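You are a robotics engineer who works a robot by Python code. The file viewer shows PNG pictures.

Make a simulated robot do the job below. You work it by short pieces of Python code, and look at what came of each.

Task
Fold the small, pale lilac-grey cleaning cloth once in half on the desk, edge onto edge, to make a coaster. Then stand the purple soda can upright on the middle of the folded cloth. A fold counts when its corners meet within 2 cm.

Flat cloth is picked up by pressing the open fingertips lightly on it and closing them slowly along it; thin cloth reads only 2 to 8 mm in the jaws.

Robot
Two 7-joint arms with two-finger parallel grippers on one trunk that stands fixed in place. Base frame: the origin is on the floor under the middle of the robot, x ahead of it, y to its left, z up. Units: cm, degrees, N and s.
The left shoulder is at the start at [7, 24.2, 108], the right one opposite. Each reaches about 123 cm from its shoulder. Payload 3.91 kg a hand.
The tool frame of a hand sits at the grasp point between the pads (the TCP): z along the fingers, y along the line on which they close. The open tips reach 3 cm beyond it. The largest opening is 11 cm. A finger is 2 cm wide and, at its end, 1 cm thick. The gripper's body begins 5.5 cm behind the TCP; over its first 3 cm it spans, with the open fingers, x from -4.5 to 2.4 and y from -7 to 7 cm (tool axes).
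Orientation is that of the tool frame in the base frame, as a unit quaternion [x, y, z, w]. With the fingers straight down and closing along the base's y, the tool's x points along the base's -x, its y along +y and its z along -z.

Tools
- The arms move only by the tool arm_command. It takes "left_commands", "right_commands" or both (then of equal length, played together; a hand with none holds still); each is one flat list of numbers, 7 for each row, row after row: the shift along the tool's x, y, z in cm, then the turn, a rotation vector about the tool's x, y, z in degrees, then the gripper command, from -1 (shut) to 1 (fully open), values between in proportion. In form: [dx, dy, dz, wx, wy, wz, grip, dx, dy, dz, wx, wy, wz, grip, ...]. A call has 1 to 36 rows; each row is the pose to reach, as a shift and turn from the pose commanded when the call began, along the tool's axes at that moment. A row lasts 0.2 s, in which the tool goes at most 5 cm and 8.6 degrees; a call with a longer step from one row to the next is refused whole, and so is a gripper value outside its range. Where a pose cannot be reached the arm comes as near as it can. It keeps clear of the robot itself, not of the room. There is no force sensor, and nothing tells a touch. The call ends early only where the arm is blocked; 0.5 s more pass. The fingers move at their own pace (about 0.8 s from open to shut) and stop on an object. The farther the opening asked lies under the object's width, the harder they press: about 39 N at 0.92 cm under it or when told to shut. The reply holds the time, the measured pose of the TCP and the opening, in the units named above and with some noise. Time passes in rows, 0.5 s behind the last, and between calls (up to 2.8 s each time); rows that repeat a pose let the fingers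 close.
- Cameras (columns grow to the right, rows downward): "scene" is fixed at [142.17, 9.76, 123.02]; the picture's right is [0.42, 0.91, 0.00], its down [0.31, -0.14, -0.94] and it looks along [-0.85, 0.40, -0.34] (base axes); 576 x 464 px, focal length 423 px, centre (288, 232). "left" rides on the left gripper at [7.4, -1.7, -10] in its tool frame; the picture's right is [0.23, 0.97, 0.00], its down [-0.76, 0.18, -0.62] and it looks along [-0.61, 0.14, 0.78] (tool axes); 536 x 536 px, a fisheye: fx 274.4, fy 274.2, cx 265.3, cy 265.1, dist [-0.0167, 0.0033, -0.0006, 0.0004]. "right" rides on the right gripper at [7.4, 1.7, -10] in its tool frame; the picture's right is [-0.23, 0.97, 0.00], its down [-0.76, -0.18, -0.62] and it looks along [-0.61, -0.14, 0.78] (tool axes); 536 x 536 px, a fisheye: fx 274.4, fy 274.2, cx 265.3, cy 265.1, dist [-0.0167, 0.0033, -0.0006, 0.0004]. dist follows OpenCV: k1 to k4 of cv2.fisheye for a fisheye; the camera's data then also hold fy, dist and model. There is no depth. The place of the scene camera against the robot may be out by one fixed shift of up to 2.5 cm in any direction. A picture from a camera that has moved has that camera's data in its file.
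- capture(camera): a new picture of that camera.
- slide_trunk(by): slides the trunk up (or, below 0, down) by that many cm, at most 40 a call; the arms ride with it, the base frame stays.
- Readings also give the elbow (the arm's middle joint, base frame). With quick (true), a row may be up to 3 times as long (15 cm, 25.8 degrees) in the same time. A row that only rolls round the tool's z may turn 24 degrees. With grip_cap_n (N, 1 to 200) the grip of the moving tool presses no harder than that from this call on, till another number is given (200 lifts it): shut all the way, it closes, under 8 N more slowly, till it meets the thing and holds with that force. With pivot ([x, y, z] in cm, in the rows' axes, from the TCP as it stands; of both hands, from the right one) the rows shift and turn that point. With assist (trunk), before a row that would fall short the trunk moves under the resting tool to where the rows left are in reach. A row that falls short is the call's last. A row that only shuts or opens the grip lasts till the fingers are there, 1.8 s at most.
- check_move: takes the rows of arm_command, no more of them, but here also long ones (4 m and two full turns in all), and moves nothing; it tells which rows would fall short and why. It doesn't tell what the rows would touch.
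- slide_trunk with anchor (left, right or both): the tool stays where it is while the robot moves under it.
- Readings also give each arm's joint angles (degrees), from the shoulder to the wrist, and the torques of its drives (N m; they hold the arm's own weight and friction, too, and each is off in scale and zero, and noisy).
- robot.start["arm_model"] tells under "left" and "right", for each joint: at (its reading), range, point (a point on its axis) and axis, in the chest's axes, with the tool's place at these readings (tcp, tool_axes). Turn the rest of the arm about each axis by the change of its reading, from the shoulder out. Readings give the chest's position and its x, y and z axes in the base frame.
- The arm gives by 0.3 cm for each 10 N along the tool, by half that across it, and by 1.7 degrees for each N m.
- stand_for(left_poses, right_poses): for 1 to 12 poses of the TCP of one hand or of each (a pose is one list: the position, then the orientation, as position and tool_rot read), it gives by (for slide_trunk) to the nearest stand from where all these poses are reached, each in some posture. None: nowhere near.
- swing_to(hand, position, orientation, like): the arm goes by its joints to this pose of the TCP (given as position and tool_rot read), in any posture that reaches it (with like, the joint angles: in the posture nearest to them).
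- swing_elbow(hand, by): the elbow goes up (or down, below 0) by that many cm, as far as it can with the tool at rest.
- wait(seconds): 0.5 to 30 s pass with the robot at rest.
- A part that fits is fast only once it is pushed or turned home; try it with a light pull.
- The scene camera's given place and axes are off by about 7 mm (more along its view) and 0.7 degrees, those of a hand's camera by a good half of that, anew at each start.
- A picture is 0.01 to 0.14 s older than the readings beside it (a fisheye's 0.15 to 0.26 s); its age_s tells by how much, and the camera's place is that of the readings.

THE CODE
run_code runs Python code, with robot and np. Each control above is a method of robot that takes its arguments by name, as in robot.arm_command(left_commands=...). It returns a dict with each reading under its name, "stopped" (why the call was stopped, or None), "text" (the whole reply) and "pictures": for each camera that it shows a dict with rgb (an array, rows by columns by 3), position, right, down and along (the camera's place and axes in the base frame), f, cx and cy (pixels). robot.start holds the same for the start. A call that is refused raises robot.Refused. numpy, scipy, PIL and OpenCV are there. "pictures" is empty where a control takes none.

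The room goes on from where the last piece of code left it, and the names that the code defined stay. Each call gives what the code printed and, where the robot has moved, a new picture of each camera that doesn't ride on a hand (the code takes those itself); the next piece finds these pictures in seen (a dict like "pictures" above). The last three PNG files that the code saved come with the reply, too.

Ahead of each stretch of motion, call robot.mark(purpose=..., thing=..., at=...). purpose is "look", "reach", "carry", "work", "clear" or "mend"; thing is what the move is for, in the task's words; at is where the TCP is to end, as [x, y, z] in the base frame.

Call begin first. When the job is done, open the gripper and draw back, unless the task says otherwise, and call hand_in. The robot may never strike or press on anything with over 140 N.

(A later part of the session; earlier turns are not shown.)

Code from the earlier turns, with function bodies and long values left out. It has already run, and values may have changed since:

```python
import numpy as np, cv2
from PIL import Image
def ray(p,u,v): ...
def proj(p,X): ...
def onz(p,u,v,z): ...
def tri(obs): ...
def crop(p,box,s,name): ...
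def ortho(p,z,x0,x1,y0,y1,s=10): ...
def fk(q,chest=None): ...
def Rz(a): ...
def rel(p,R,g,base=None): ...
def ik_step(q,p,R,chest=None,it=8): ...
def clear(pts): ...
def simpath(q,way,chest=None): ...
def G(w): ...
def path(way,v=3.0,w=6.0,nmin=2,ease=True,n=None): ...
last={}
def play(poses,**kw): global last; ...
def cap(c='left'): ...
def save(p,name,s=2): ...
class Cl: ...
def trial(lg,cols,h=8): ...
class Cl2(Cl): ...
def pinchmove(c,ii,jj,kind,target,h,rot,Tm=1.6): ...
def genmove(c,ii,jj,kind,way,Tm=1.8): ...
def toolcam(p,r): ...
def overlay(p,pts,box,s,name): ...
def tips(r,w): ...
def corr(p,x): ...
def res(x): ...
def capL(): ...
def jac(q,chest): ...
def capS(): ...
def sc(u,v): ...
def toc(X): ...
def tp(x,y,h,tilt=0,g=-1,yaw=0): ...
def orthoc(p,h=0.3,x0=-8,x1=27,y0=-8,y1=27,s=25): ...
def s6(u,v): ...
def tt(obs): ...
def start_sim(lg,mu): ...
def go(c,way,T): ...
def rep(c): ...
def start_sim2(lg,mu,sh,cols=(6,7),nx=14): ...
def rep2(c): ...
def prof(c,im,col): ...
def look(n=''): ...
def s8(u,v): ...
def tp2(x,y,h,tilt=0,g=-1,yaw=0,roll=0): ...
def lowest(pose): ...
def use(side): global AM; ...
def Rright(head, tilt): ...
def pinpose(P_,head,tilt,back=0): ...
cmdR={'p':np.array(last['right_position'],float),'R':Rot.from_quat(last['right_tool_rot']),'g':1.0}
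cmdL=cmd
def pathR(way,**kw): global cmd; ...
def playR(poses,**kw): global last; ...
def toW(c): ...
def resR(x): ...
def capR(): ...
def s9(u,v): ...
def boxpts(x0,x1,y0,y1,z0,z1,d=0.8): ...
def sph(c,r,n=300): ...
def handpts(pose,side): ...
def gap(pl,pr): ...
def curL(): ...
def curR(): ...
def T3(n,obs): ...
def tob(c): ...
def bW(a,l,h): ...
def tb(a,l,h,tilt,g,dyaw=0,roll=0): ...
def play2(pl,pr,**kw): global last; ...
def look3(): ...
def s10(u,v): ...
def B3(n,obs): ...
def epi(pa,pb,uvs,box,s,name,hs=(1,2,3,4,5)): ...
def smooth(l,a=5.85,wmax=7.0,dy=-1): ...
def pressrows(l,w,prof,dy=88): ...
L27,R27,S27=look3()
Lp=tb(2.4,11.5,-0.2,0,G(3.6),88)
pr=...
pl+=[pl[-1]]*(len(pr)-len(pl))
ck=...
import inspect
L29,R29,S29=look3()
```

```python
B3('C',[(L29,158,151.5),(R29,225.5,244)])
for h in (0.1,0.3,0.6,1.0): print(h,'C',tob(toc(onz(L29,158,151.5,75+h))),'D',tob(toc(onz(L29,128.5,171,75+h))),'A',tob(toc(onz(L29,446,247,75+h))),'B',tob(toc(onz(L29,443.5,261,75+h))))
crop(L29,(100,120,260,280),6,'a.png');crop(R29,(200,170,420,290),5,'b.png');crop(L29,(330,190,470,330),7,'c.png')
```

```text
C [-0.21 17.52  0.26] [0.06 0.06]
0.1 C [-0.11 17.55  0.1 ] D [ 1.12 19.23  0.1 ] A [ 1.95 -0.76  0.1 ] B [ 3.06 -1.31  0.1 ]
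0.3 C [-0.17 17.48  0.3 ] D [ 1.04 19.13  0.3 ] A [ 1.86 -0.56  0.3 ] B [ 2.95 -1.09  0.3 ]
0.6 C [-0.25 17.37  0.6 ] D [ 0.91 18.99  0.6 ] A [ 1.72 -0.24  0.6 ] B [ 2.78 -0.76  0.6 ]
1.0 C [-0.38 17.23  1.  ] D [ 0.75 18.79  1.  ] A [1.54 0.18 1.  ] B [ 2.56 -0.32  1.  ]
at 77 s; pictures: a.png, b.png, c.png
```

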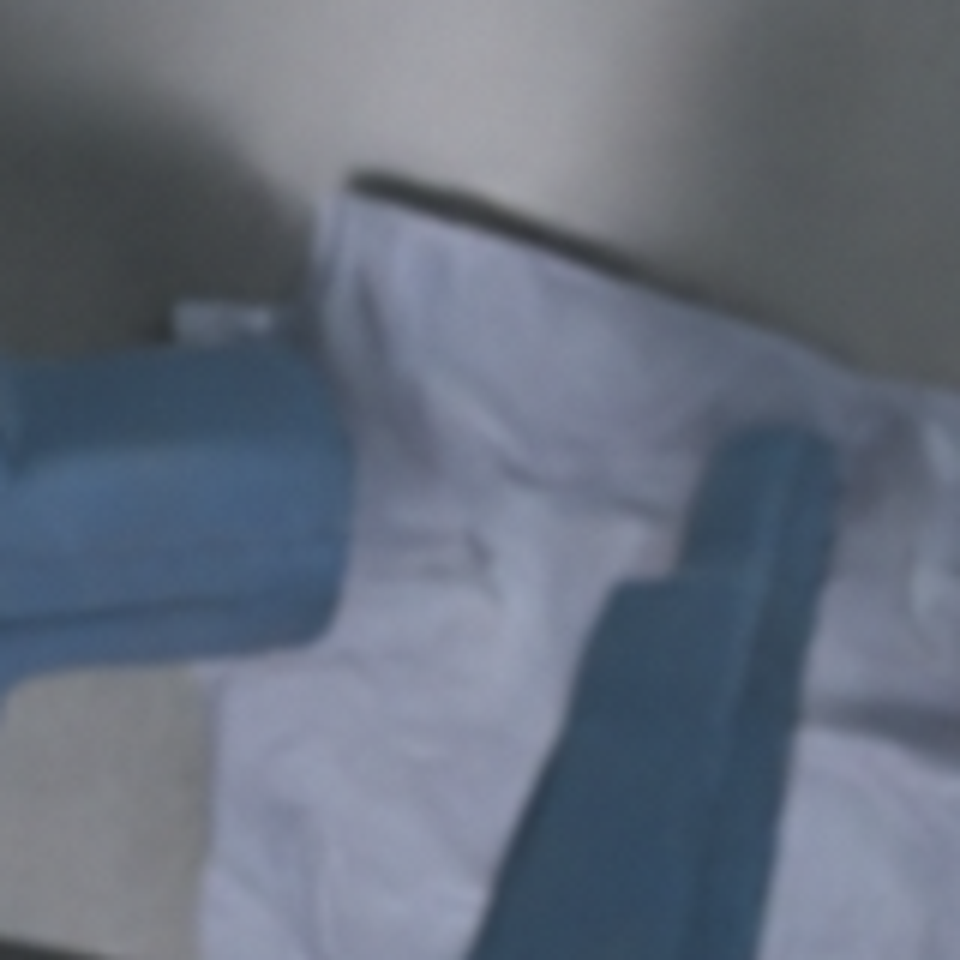

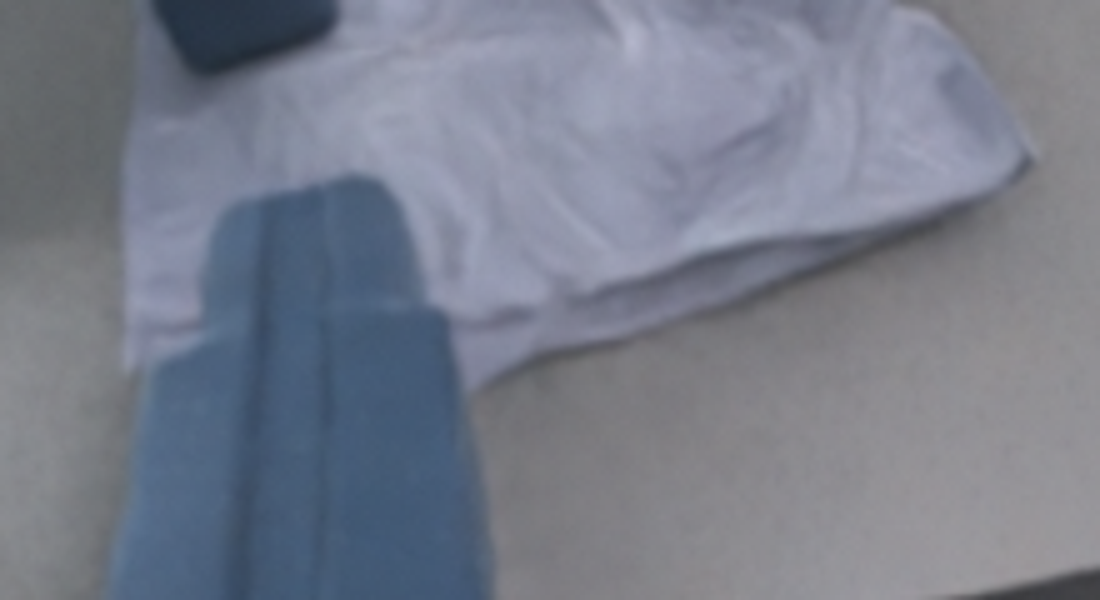

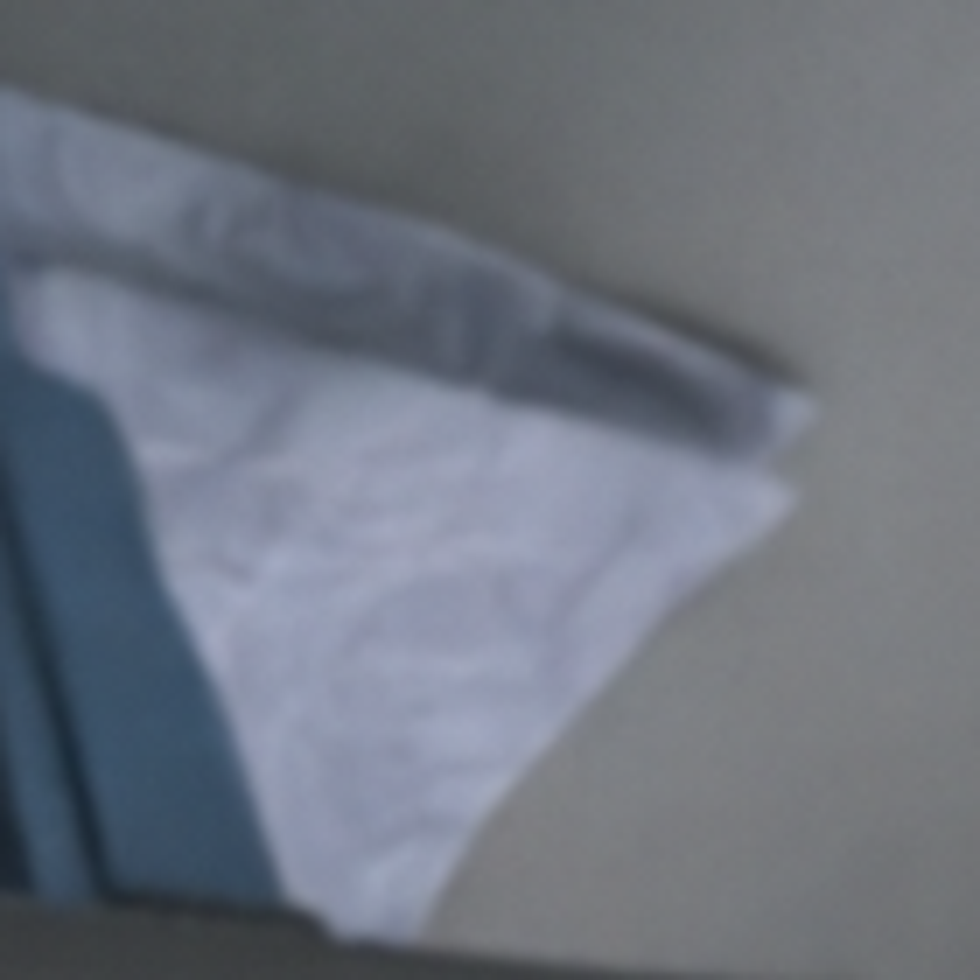

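```python
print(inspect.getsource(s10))
B3('B',[(L29,443.5,261),(S29,*s10(630,362))])
B3('A',[(L29,446,247),(S29,*s10(630,362))])
B3('hAB',[(R29,301,31),(S29,*s10(900,398))])
B3('hDC',[(R29,407,201),(S29,*s10(660,685))])
for uv in [(294,235),(294,247),(310,240),(310,230),(350,219),(350,227),(240,236),(225,243),(226,205),(228,175)]:
    print(uv,[tob(toc(onz(R29,*uv,75+h))).tolist() for h in (0.3,1.0)])
print(tob(toc(cmdR['p']+cmdR['R'].apply([-0.95,0,3]))), cmdR['R'].as_matrix().round(2))
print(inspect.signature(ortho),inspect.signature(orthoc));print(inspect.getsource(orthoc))
save(L27,'a.png') if 'L27' in globals() else None
save(R27,'b.png') if 'R27' in globals() else None
crop(S27,(270,225,400,335),8,'c.png')
```

```text
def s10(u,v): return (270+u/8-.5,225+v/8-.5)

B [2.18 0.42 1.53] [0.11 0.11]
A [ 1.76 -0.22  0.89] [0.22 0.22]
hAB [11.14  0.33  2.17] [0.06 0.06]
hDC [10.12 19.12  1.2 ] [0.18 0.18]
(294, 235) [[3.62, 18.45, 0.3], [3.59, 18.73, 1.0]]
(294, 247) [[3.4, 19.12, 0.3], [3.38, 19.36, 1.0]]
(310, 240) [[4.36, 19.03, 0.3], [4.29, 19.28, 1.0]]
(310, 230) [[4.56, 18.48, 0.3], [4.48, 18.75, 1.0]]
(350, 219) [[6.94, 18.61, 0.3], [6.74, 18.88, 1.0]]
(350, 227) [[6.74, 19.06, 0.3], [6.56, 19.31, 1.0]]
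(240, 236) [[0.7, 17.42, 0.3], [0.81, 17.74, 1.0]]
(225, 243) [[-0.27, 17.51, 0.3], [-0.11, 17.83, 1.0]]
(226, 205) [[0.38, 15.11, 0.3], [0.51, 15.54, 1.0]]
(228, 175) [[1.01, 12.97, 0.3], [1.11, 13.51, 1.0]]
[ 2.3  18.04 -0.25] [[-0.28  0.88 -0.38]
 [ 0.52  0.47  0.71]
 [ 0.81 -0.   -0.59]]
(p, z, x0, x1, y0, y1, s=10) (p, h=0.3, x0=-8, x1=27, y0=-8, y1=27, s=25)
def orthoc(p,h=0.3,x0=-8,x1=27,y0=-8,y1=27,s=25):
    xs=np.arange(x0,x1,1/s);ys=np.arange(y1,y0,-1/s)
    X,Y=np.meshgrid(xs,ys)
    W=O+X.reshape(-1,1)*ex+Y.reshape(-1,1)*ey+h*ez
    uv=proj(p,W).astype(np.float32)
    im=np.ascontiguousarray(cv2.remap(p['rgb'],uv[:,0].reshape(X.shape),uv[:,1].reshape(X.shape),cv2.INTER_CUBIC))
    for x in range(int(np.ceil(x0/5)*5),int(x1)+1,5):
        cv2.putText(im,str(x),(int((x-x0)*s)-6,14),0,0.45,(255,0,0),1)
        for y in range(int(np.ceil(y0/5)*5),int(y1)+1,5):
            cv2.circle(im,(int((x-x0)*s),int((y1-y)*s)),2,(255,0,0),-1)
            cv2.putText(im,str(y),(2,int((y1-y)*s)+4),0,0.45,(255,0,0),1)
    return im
at 77 s; pictures: a.png, b.png, c.png
```

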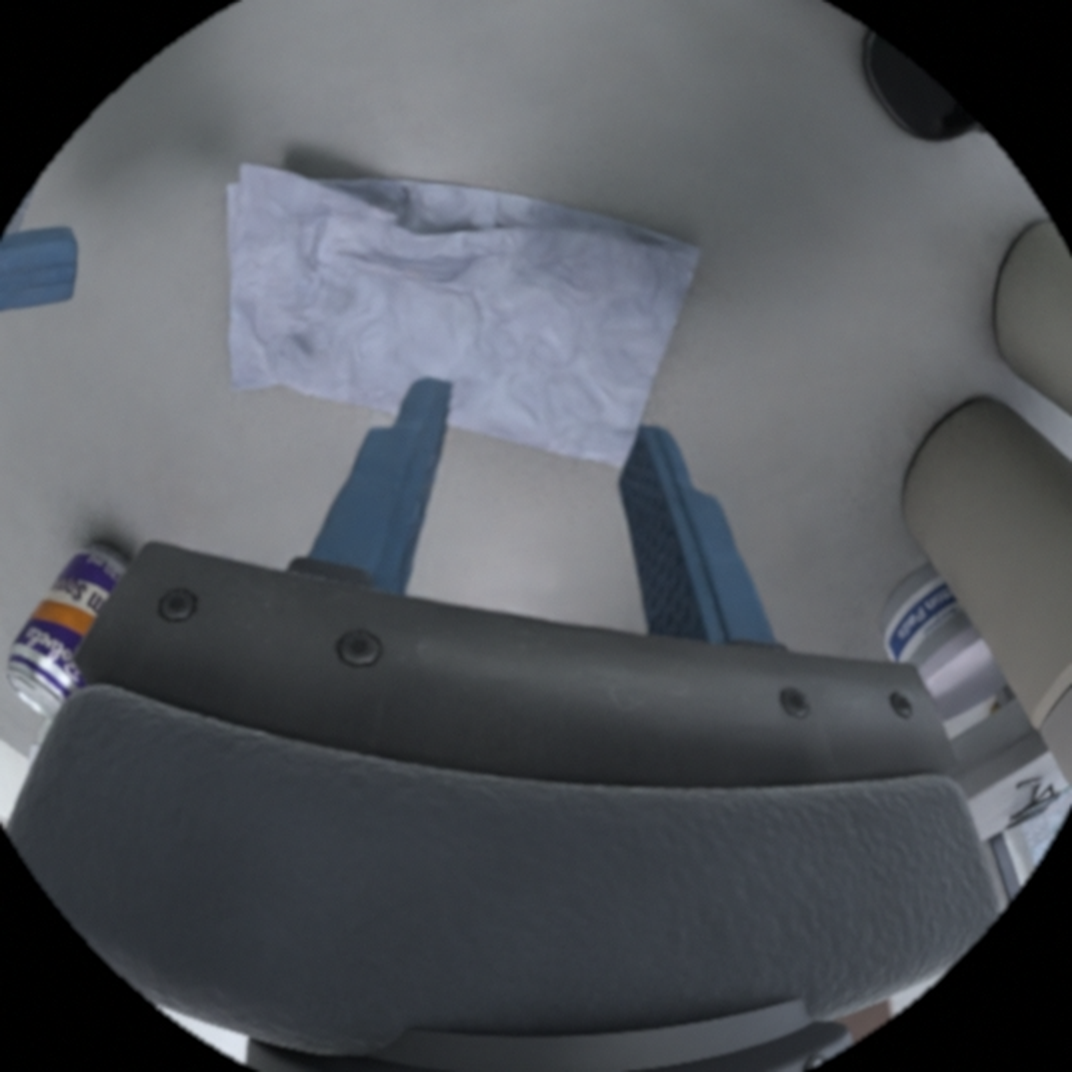

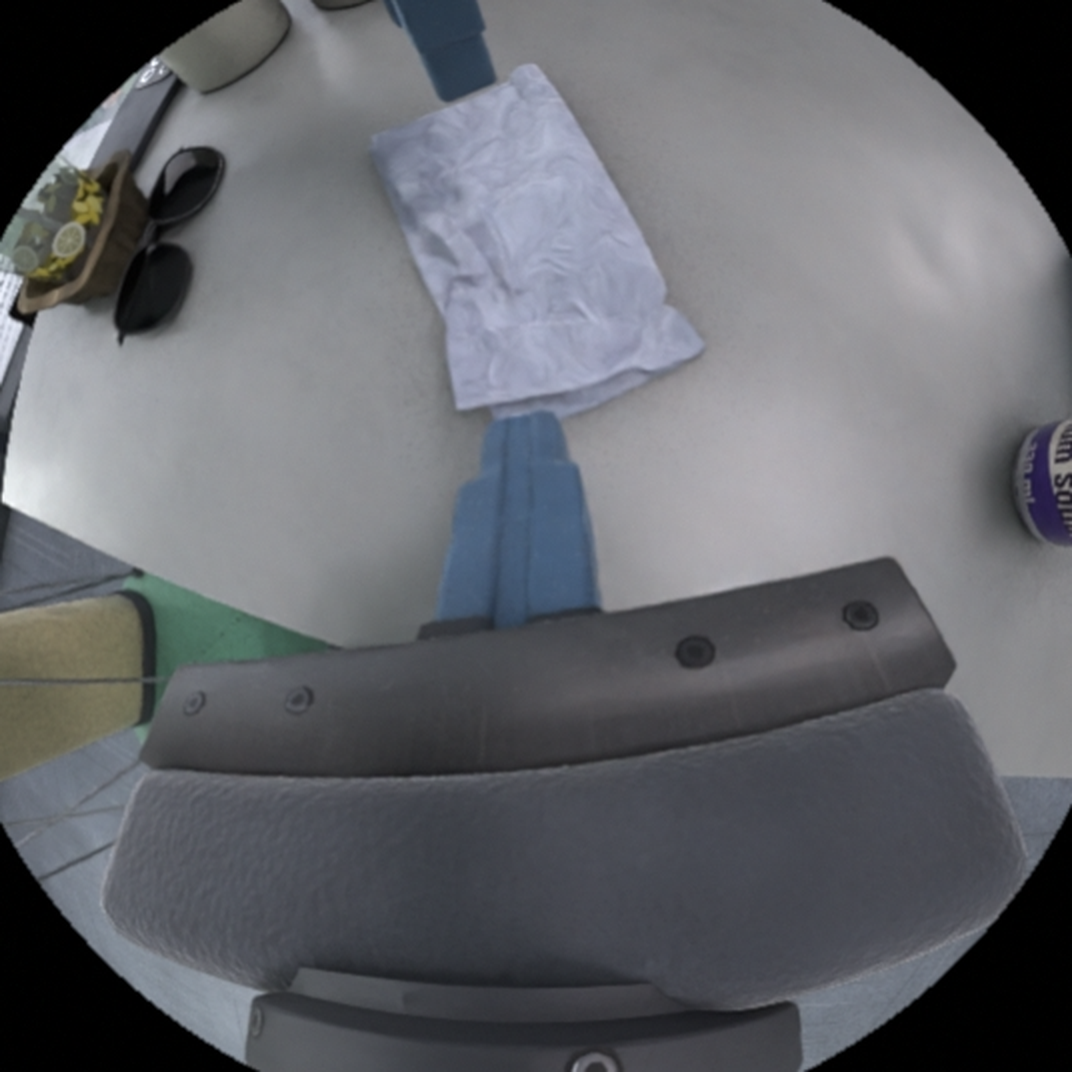

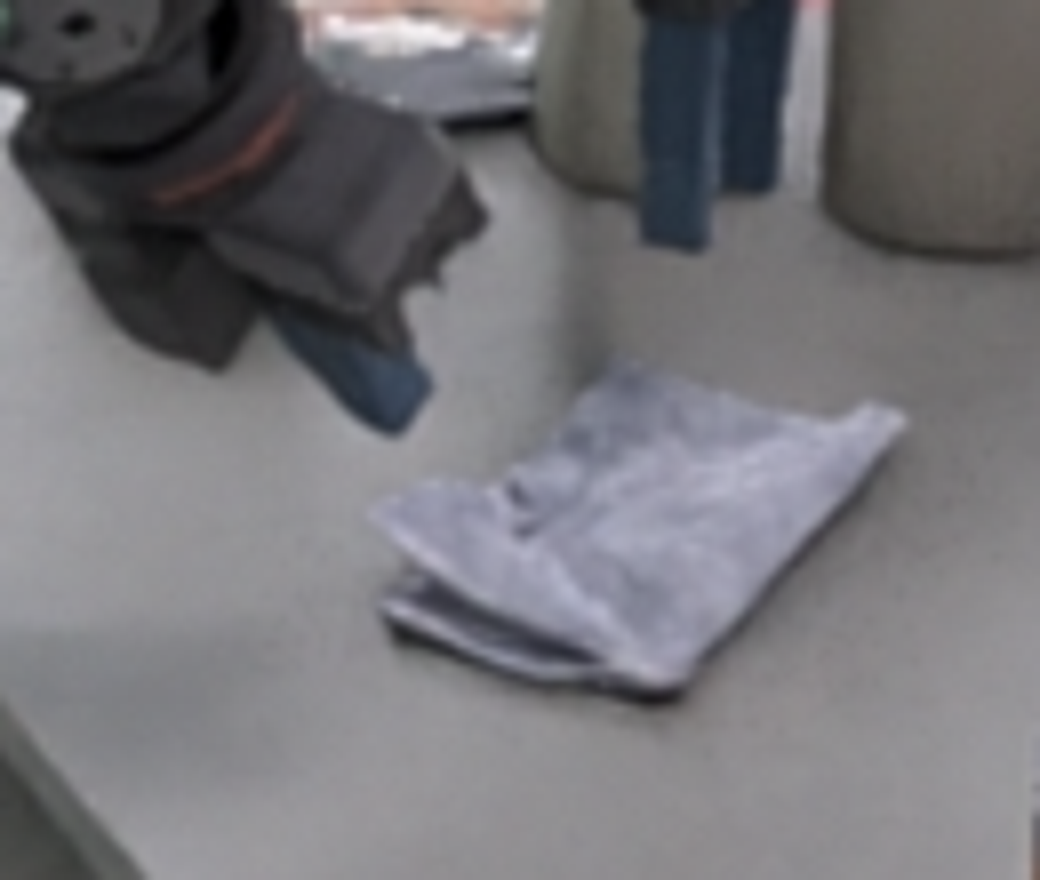

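```python
def cropc(p,box,s,name,lo=70,hi=205,n=1,cap=None):
    im=p['rgb'].astype(float)
    if cap:
        im=np.mean([im]+[cap()['rgb'].astype(float) for _ in range(n)],0)
    im=np.clip((im-lo)/(hi-lo),0,1)*255
    im=Image.fromarray(im.astype(np.uint8)).crop(box); im=im.resize((im.width*s,im.height*s),Image.BICUBIC); im.save(name)
cropc(L29,(120,130,460,330),4,'a.png',60,190,4,capL)
cropc(R29,(200,20,420,260),5,'b.png',70,210,4,capR)
cropc(L27,(100,70,360,240),5,'c.png',70,205)
```

```text
at 77 s; pictures: a.png, b.png, c.png
```

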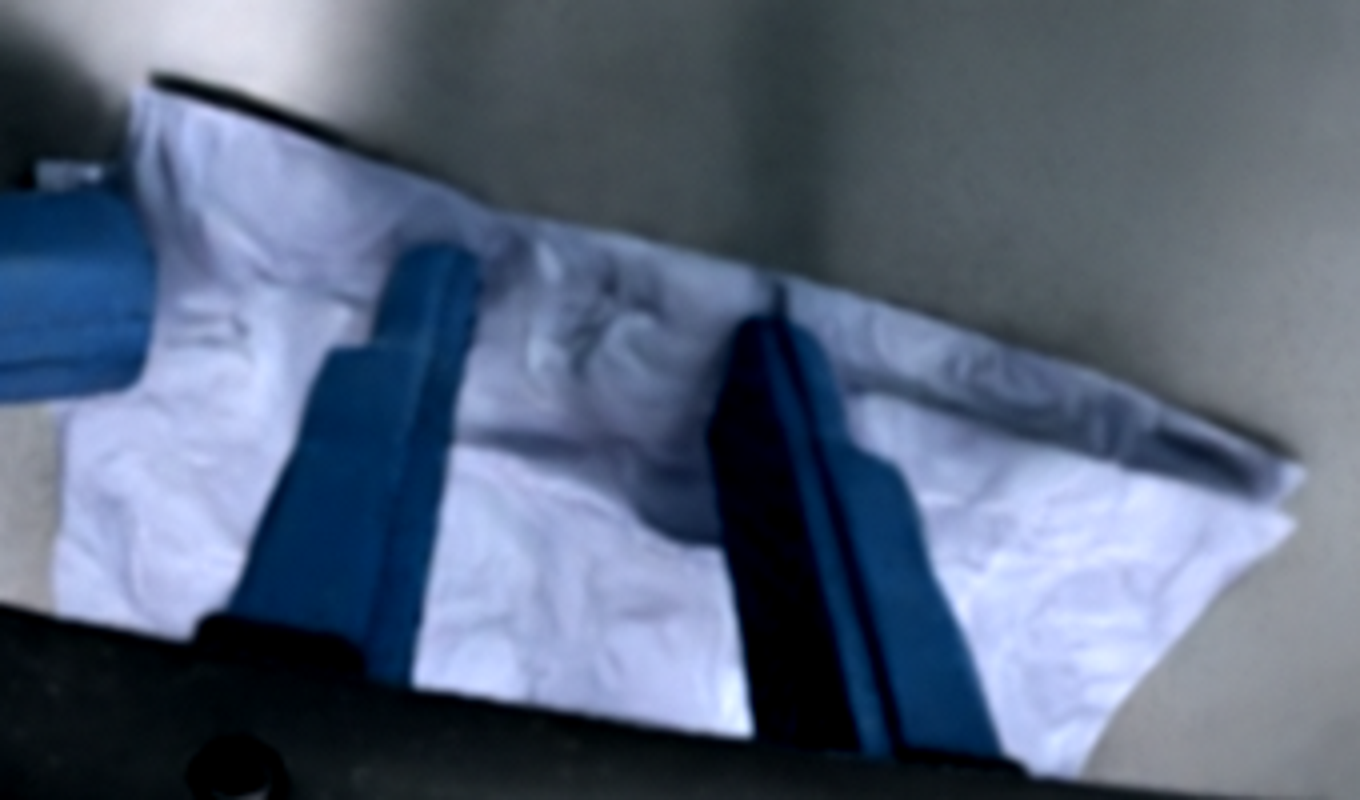

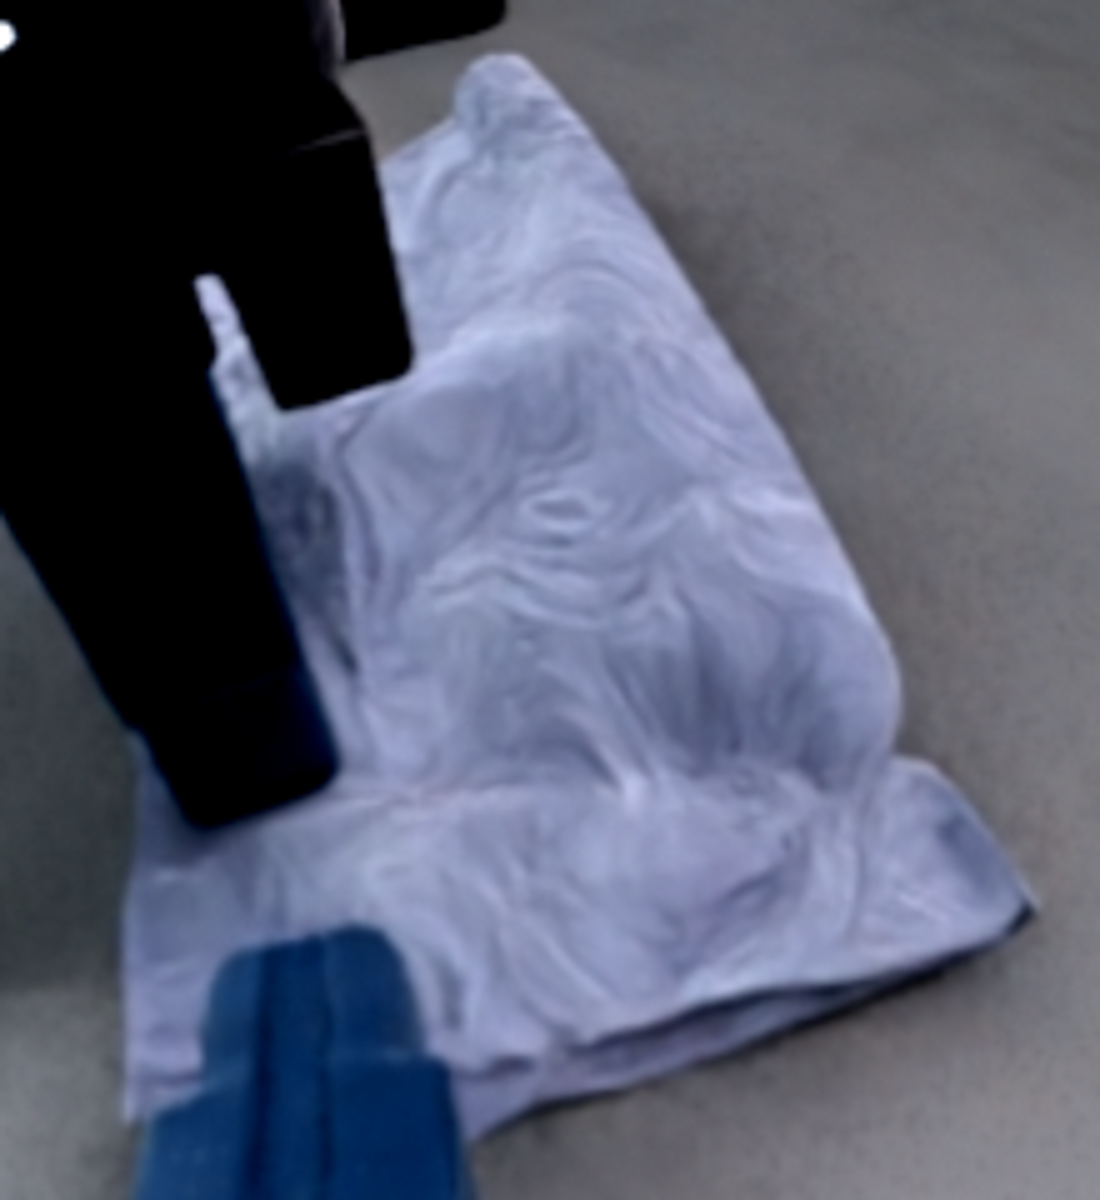

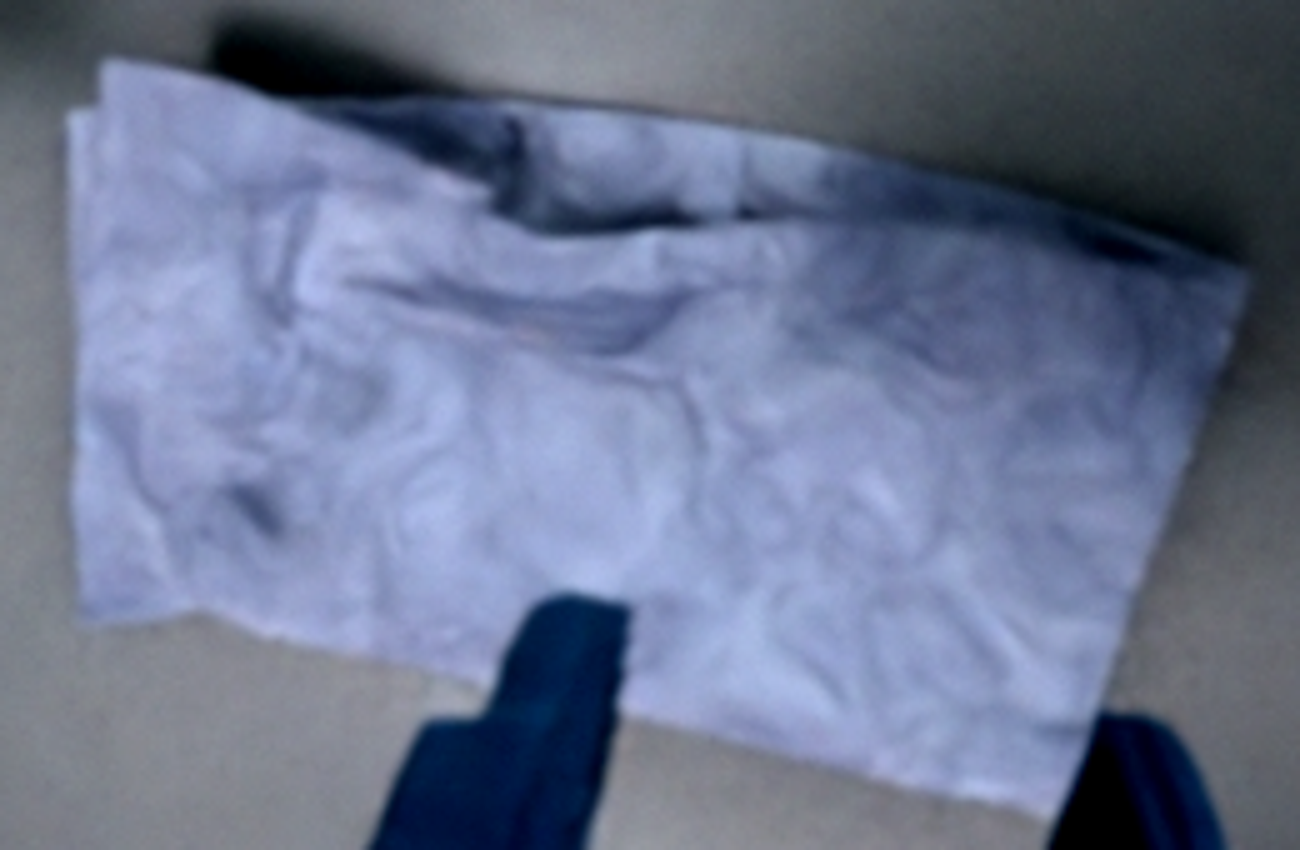

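```python
use('left')
for uv in [(335,229),(370,238),(400,246),(443.5,261),(292,265),(235,241)]:
    print(uv,[tob(toc(onz(L29,*uv,75+h))).tolist() for h in (0.5,1.0,1.5,2.0)])
way=[tb(2.7,11.3,2.6,0,G(3.4),88),tb(3.1,7.0,4.0,0,G(2.4),88),tb(3.5,3.0,2.8,0,G(2.0),88),tb(3.5,2.9,-0.24,0,G(2.0),88)]
P=path(way,v=2.0)
print(len(P),[gap(p,curR())[0] for p in P[::2]])
rows=[float(x) for p in P for x in rel(*p)]
print(robot.check_move(left_commands=rows)['text'][:400])
Pr=[pinpose(bW(2.3,18.05,1.5),118,54),pinpose(bW(1.2,16.0,1.5),118,54),pinpose(bW(1.2,16.0,-0.25),118,54)]
print(robot.check_move(right_commands=[float(x) for p in Pr for x in rel(*p,base=cmdR)])['text'][:400])
```

```text
(335, 229) [[2.39, 7.74, 0.5], [2.13, 7.94, 1.0], [1.87, 8.15, 1.5], [1.62, 8.36, 2.0]]
(370, 238) [[2.47, 5.48, 0.5], [2.21, 5.77, 1.0], [1.94, 6.08, 1.5], [1.68, 6.37, 2.0]]
(400, 246) [[2.54, 3.26, 0.5], [2.27, 3.65, 1.0], [2.01, 4.04, 1.5], [1.74, 4.42, 2.0]]
(443.5, 261) [[2.84, -0.87, 0.5], [2.56, -0.32, 1.0], [2.29, 0.23, 1.5], [2.01, 0.78, 2.0]]
(292, 265) [[5.27, 9.42, 0.5], [4.89, 9.56, 1.0], [4.53, 9.7, 1.5], [4.15, 9.84, 2.0]]
(235, 241) [[4.26, 12.91, 0.5], [3.92, 12.92, 1.0], [3.59, 12.92, 1.5], [3.26, 12.92, 2.0]]
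10 [(2.4, 'fing', 'fing'), (3.5, 'fing', 'fing'), (7.5, 'body', 'cam'), (11.3, 'body', 'cam'), (10.7, 'body', 'fing')]
every row is in reach
every row is in reach
at 77 s; pictures: scene
```

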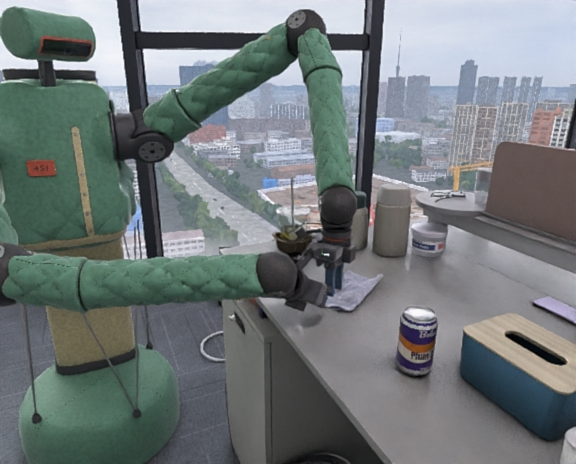

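```python
robot.mark(purpose='work',thing='cleaning cloth',at=[float(x) for x in way[-1][0]])
play(P)
L30,R30,S30=look3()
```

```text
stopped None t 79.8 pos [59.32, 64.97, 78.15] err [-0.22 -0.07  0.39] rot err [0.  0.  0.2] w 1.95
 elbow [25.17, 67.22, 135.02] q [-27.3, 128.1, -14.5, 109.7, 118.0, -39.5, 46.8] tau [22.87, 32.8, 10.81, -4.52, 0.09, 0.32, 0.07] chest [0.89, 0.65, 107.83]
at 80 s; pictures: scene, a.png, b.png, c.png
```

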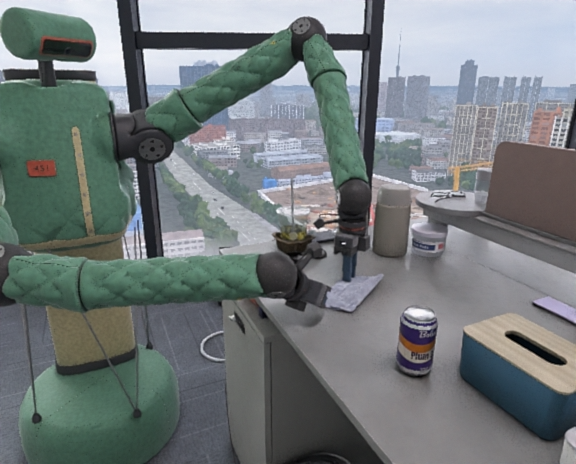

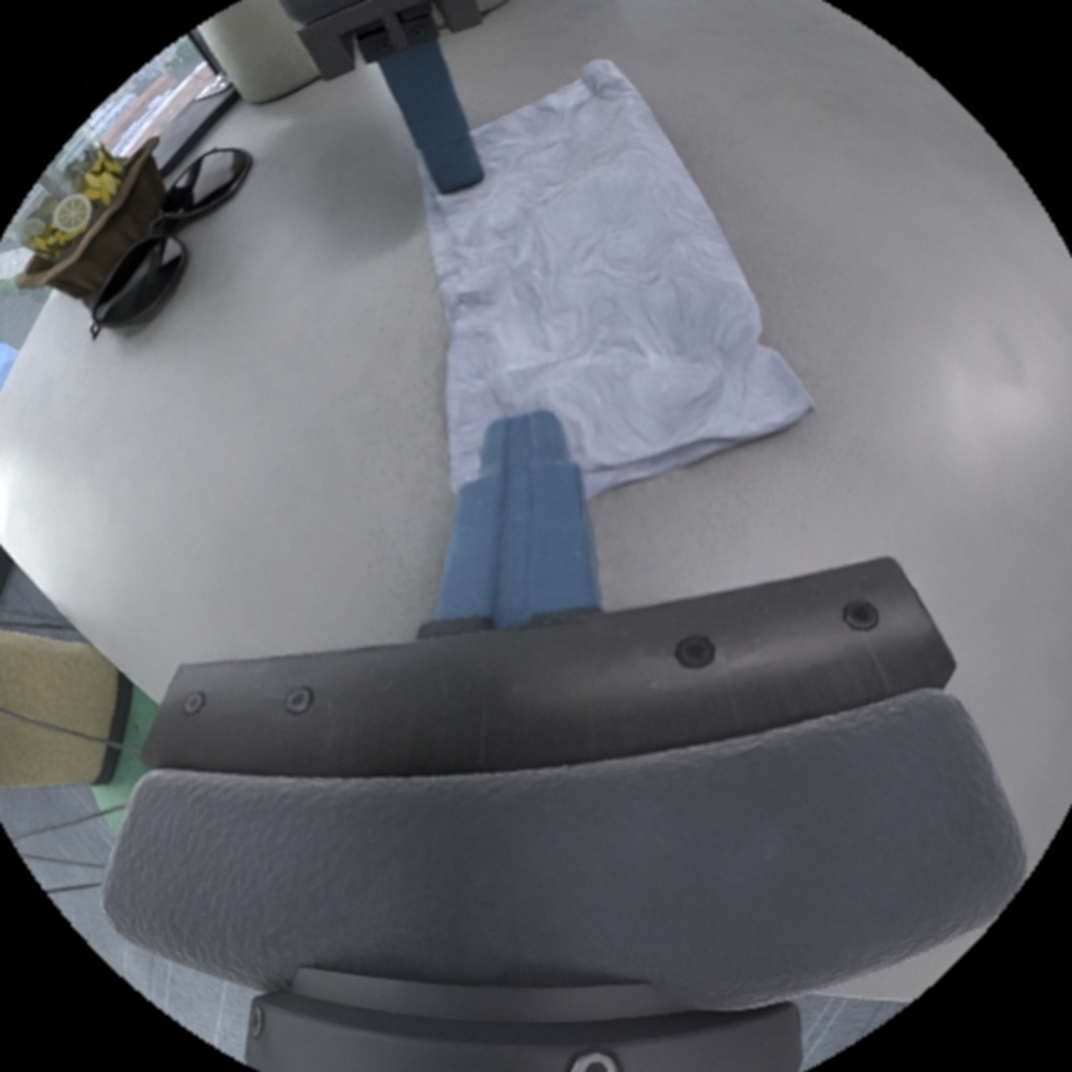

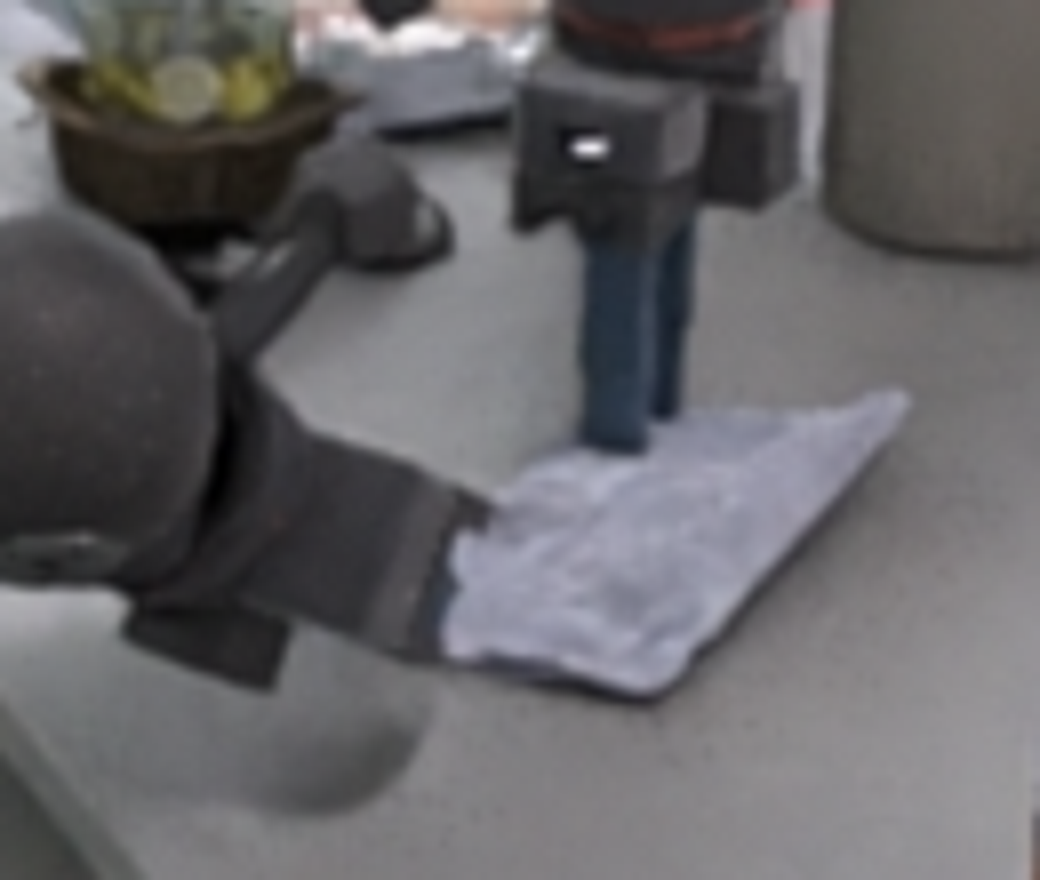

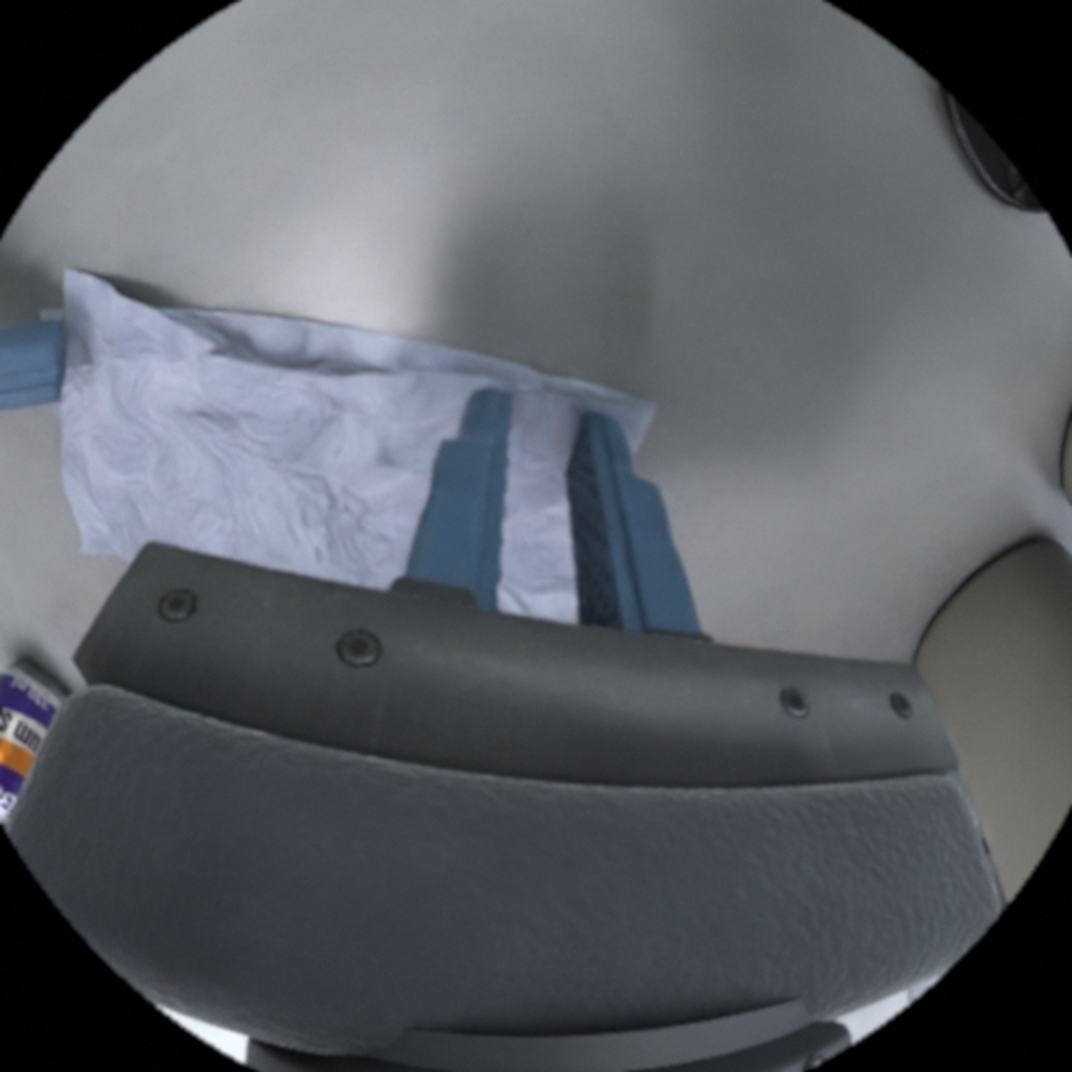

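```python
cropc(L30,(0,110,350,300),4,'a.png',70,210,3,capL)
cropc(R30,(190,60,420,270),5,'b.png',70,210,3,capR)
B3('C',[(L30,32,134),(R30,226.5,247)])
for n,uv in dict(D=(19.5,155.5),A=(328,201),B=(316,207)).items(): print(n,[tob(toc(onz(L30,*uv,75+h))).tolist() for h in (0.1,0.3,0.6)])
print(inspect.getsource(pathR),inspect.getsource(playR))
```

```text
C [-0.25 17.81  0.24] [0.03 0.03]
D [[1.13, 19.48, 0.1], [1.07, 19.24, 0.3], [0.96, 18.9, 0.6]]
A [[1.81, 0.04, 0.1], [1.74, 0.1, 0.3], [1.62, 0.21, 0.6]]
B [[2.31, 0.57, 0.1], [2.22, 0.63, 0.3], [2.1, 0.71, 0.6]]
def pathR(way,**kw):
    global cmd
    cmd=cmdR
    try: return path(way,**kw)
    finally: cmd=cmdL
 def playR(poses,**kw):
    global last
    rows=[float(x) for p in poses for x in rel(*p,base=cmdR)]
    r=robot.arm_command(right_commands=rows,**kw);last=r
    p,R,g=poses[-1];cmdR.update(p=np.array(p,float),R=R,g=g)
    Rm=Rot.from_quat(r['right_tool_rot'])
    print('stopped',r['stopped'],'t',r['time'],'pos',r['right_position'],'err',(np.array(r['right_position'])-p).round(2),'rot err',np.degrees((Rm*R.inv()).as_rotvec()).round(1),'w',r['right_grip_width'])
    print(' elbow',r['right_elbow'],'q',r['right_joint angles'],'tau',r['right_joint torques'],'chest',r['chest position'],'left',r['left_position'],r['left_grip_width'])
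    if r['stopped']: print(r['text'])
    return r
at 80 s; pictures: a.png, b.png
```

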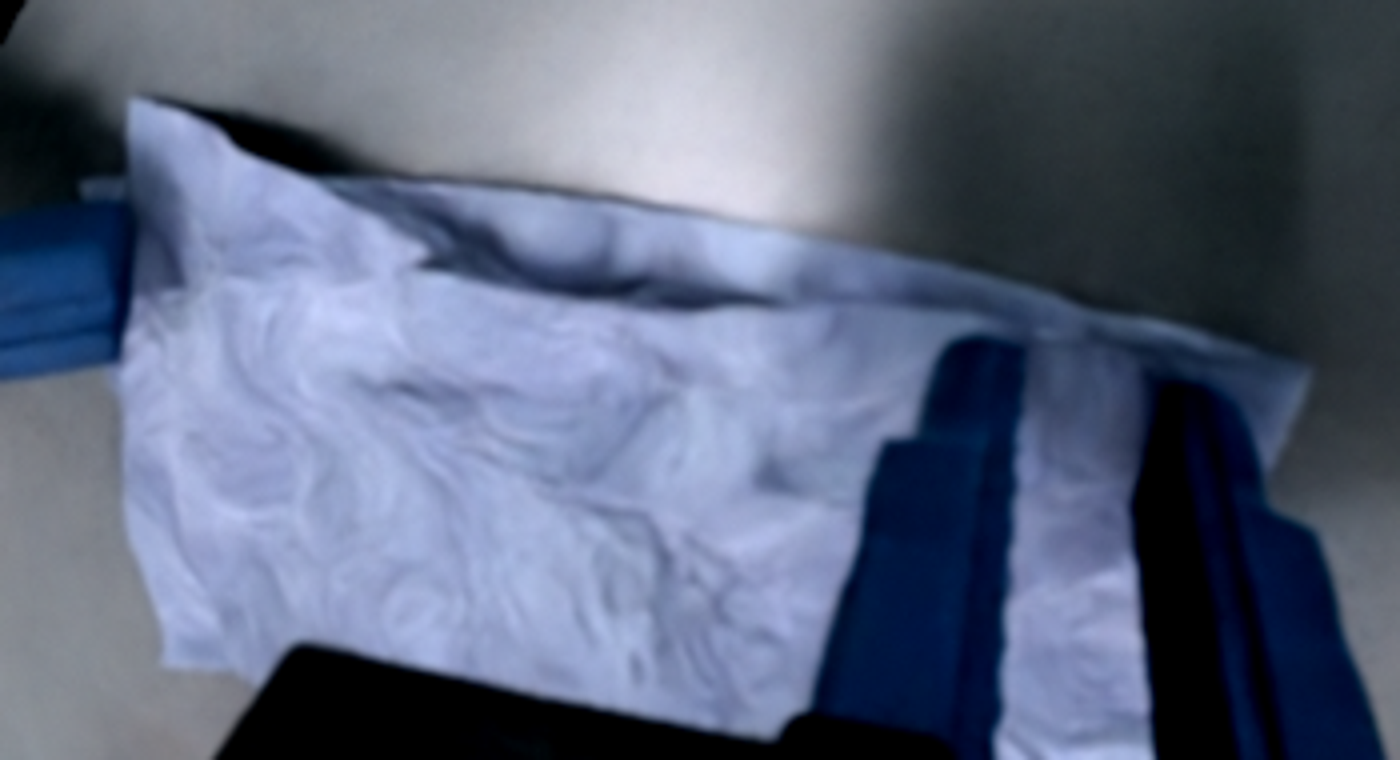

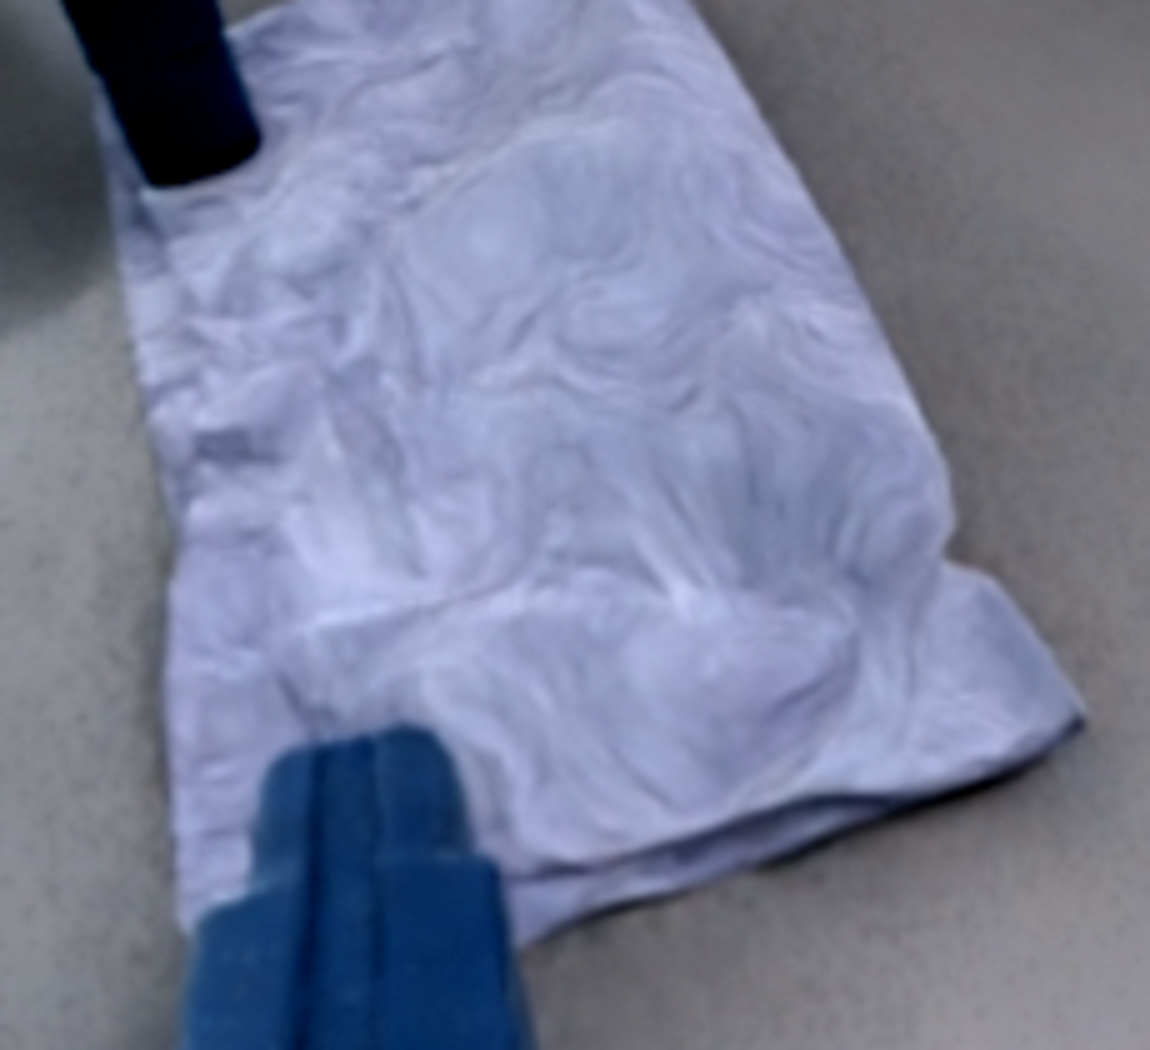

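```python
print(cmdL['p'],cmdR['p'],last['time'])
way=[pinpose(bW(2.3,18.1,2.0),118,54),pinpose(bW(1.9,17.5,3.6),118,54),pinpose(bW(1.4,16.3,3.0),118,54),pinpose(bW(1.3,16.3,-0.22),118,54)]
P=pathR(way,v=1.5)
print(len(P),robot.check_move(right_commands=[float(x) for p in P for x in rel(*p,base=cmdR)])['text'][:200],gap(curL(),P[-1]))
robot.mark(purpose='work',thing='cleaning cloth',at=[float(x) for x in way[-1][0]])
playR(P)
L31,R31,S31=look3()
```

```text
[59.5416674  65.04311521 77.76      ] [68.64470949 50.61934406 77.2819219 ] 79.8
8 every row is in reach [(8.6, 'body', 'fing'), (10.0, 'body', 'cam')]
stopped None t 81.8 pos [66.76, 51.31, 77.75] err [-0.03 -0.09  0.44] rot err [-0.  -0.1  0.3] w 0.0
 elbow [55.8, -9.68, 90.25] q [69.4, -11.7, -82.2, 63.8, 109.6, -55.4, 121.9] tau [51.85, -8.33, 18.69, 6.24, 0.46, 0.2, 0.11] chest [0.9, 0.67, 107.78] left [59.36, 64.96, 78.14] 1.96
at 82 s; pictures: scene, a.png, b.png, c.png
```

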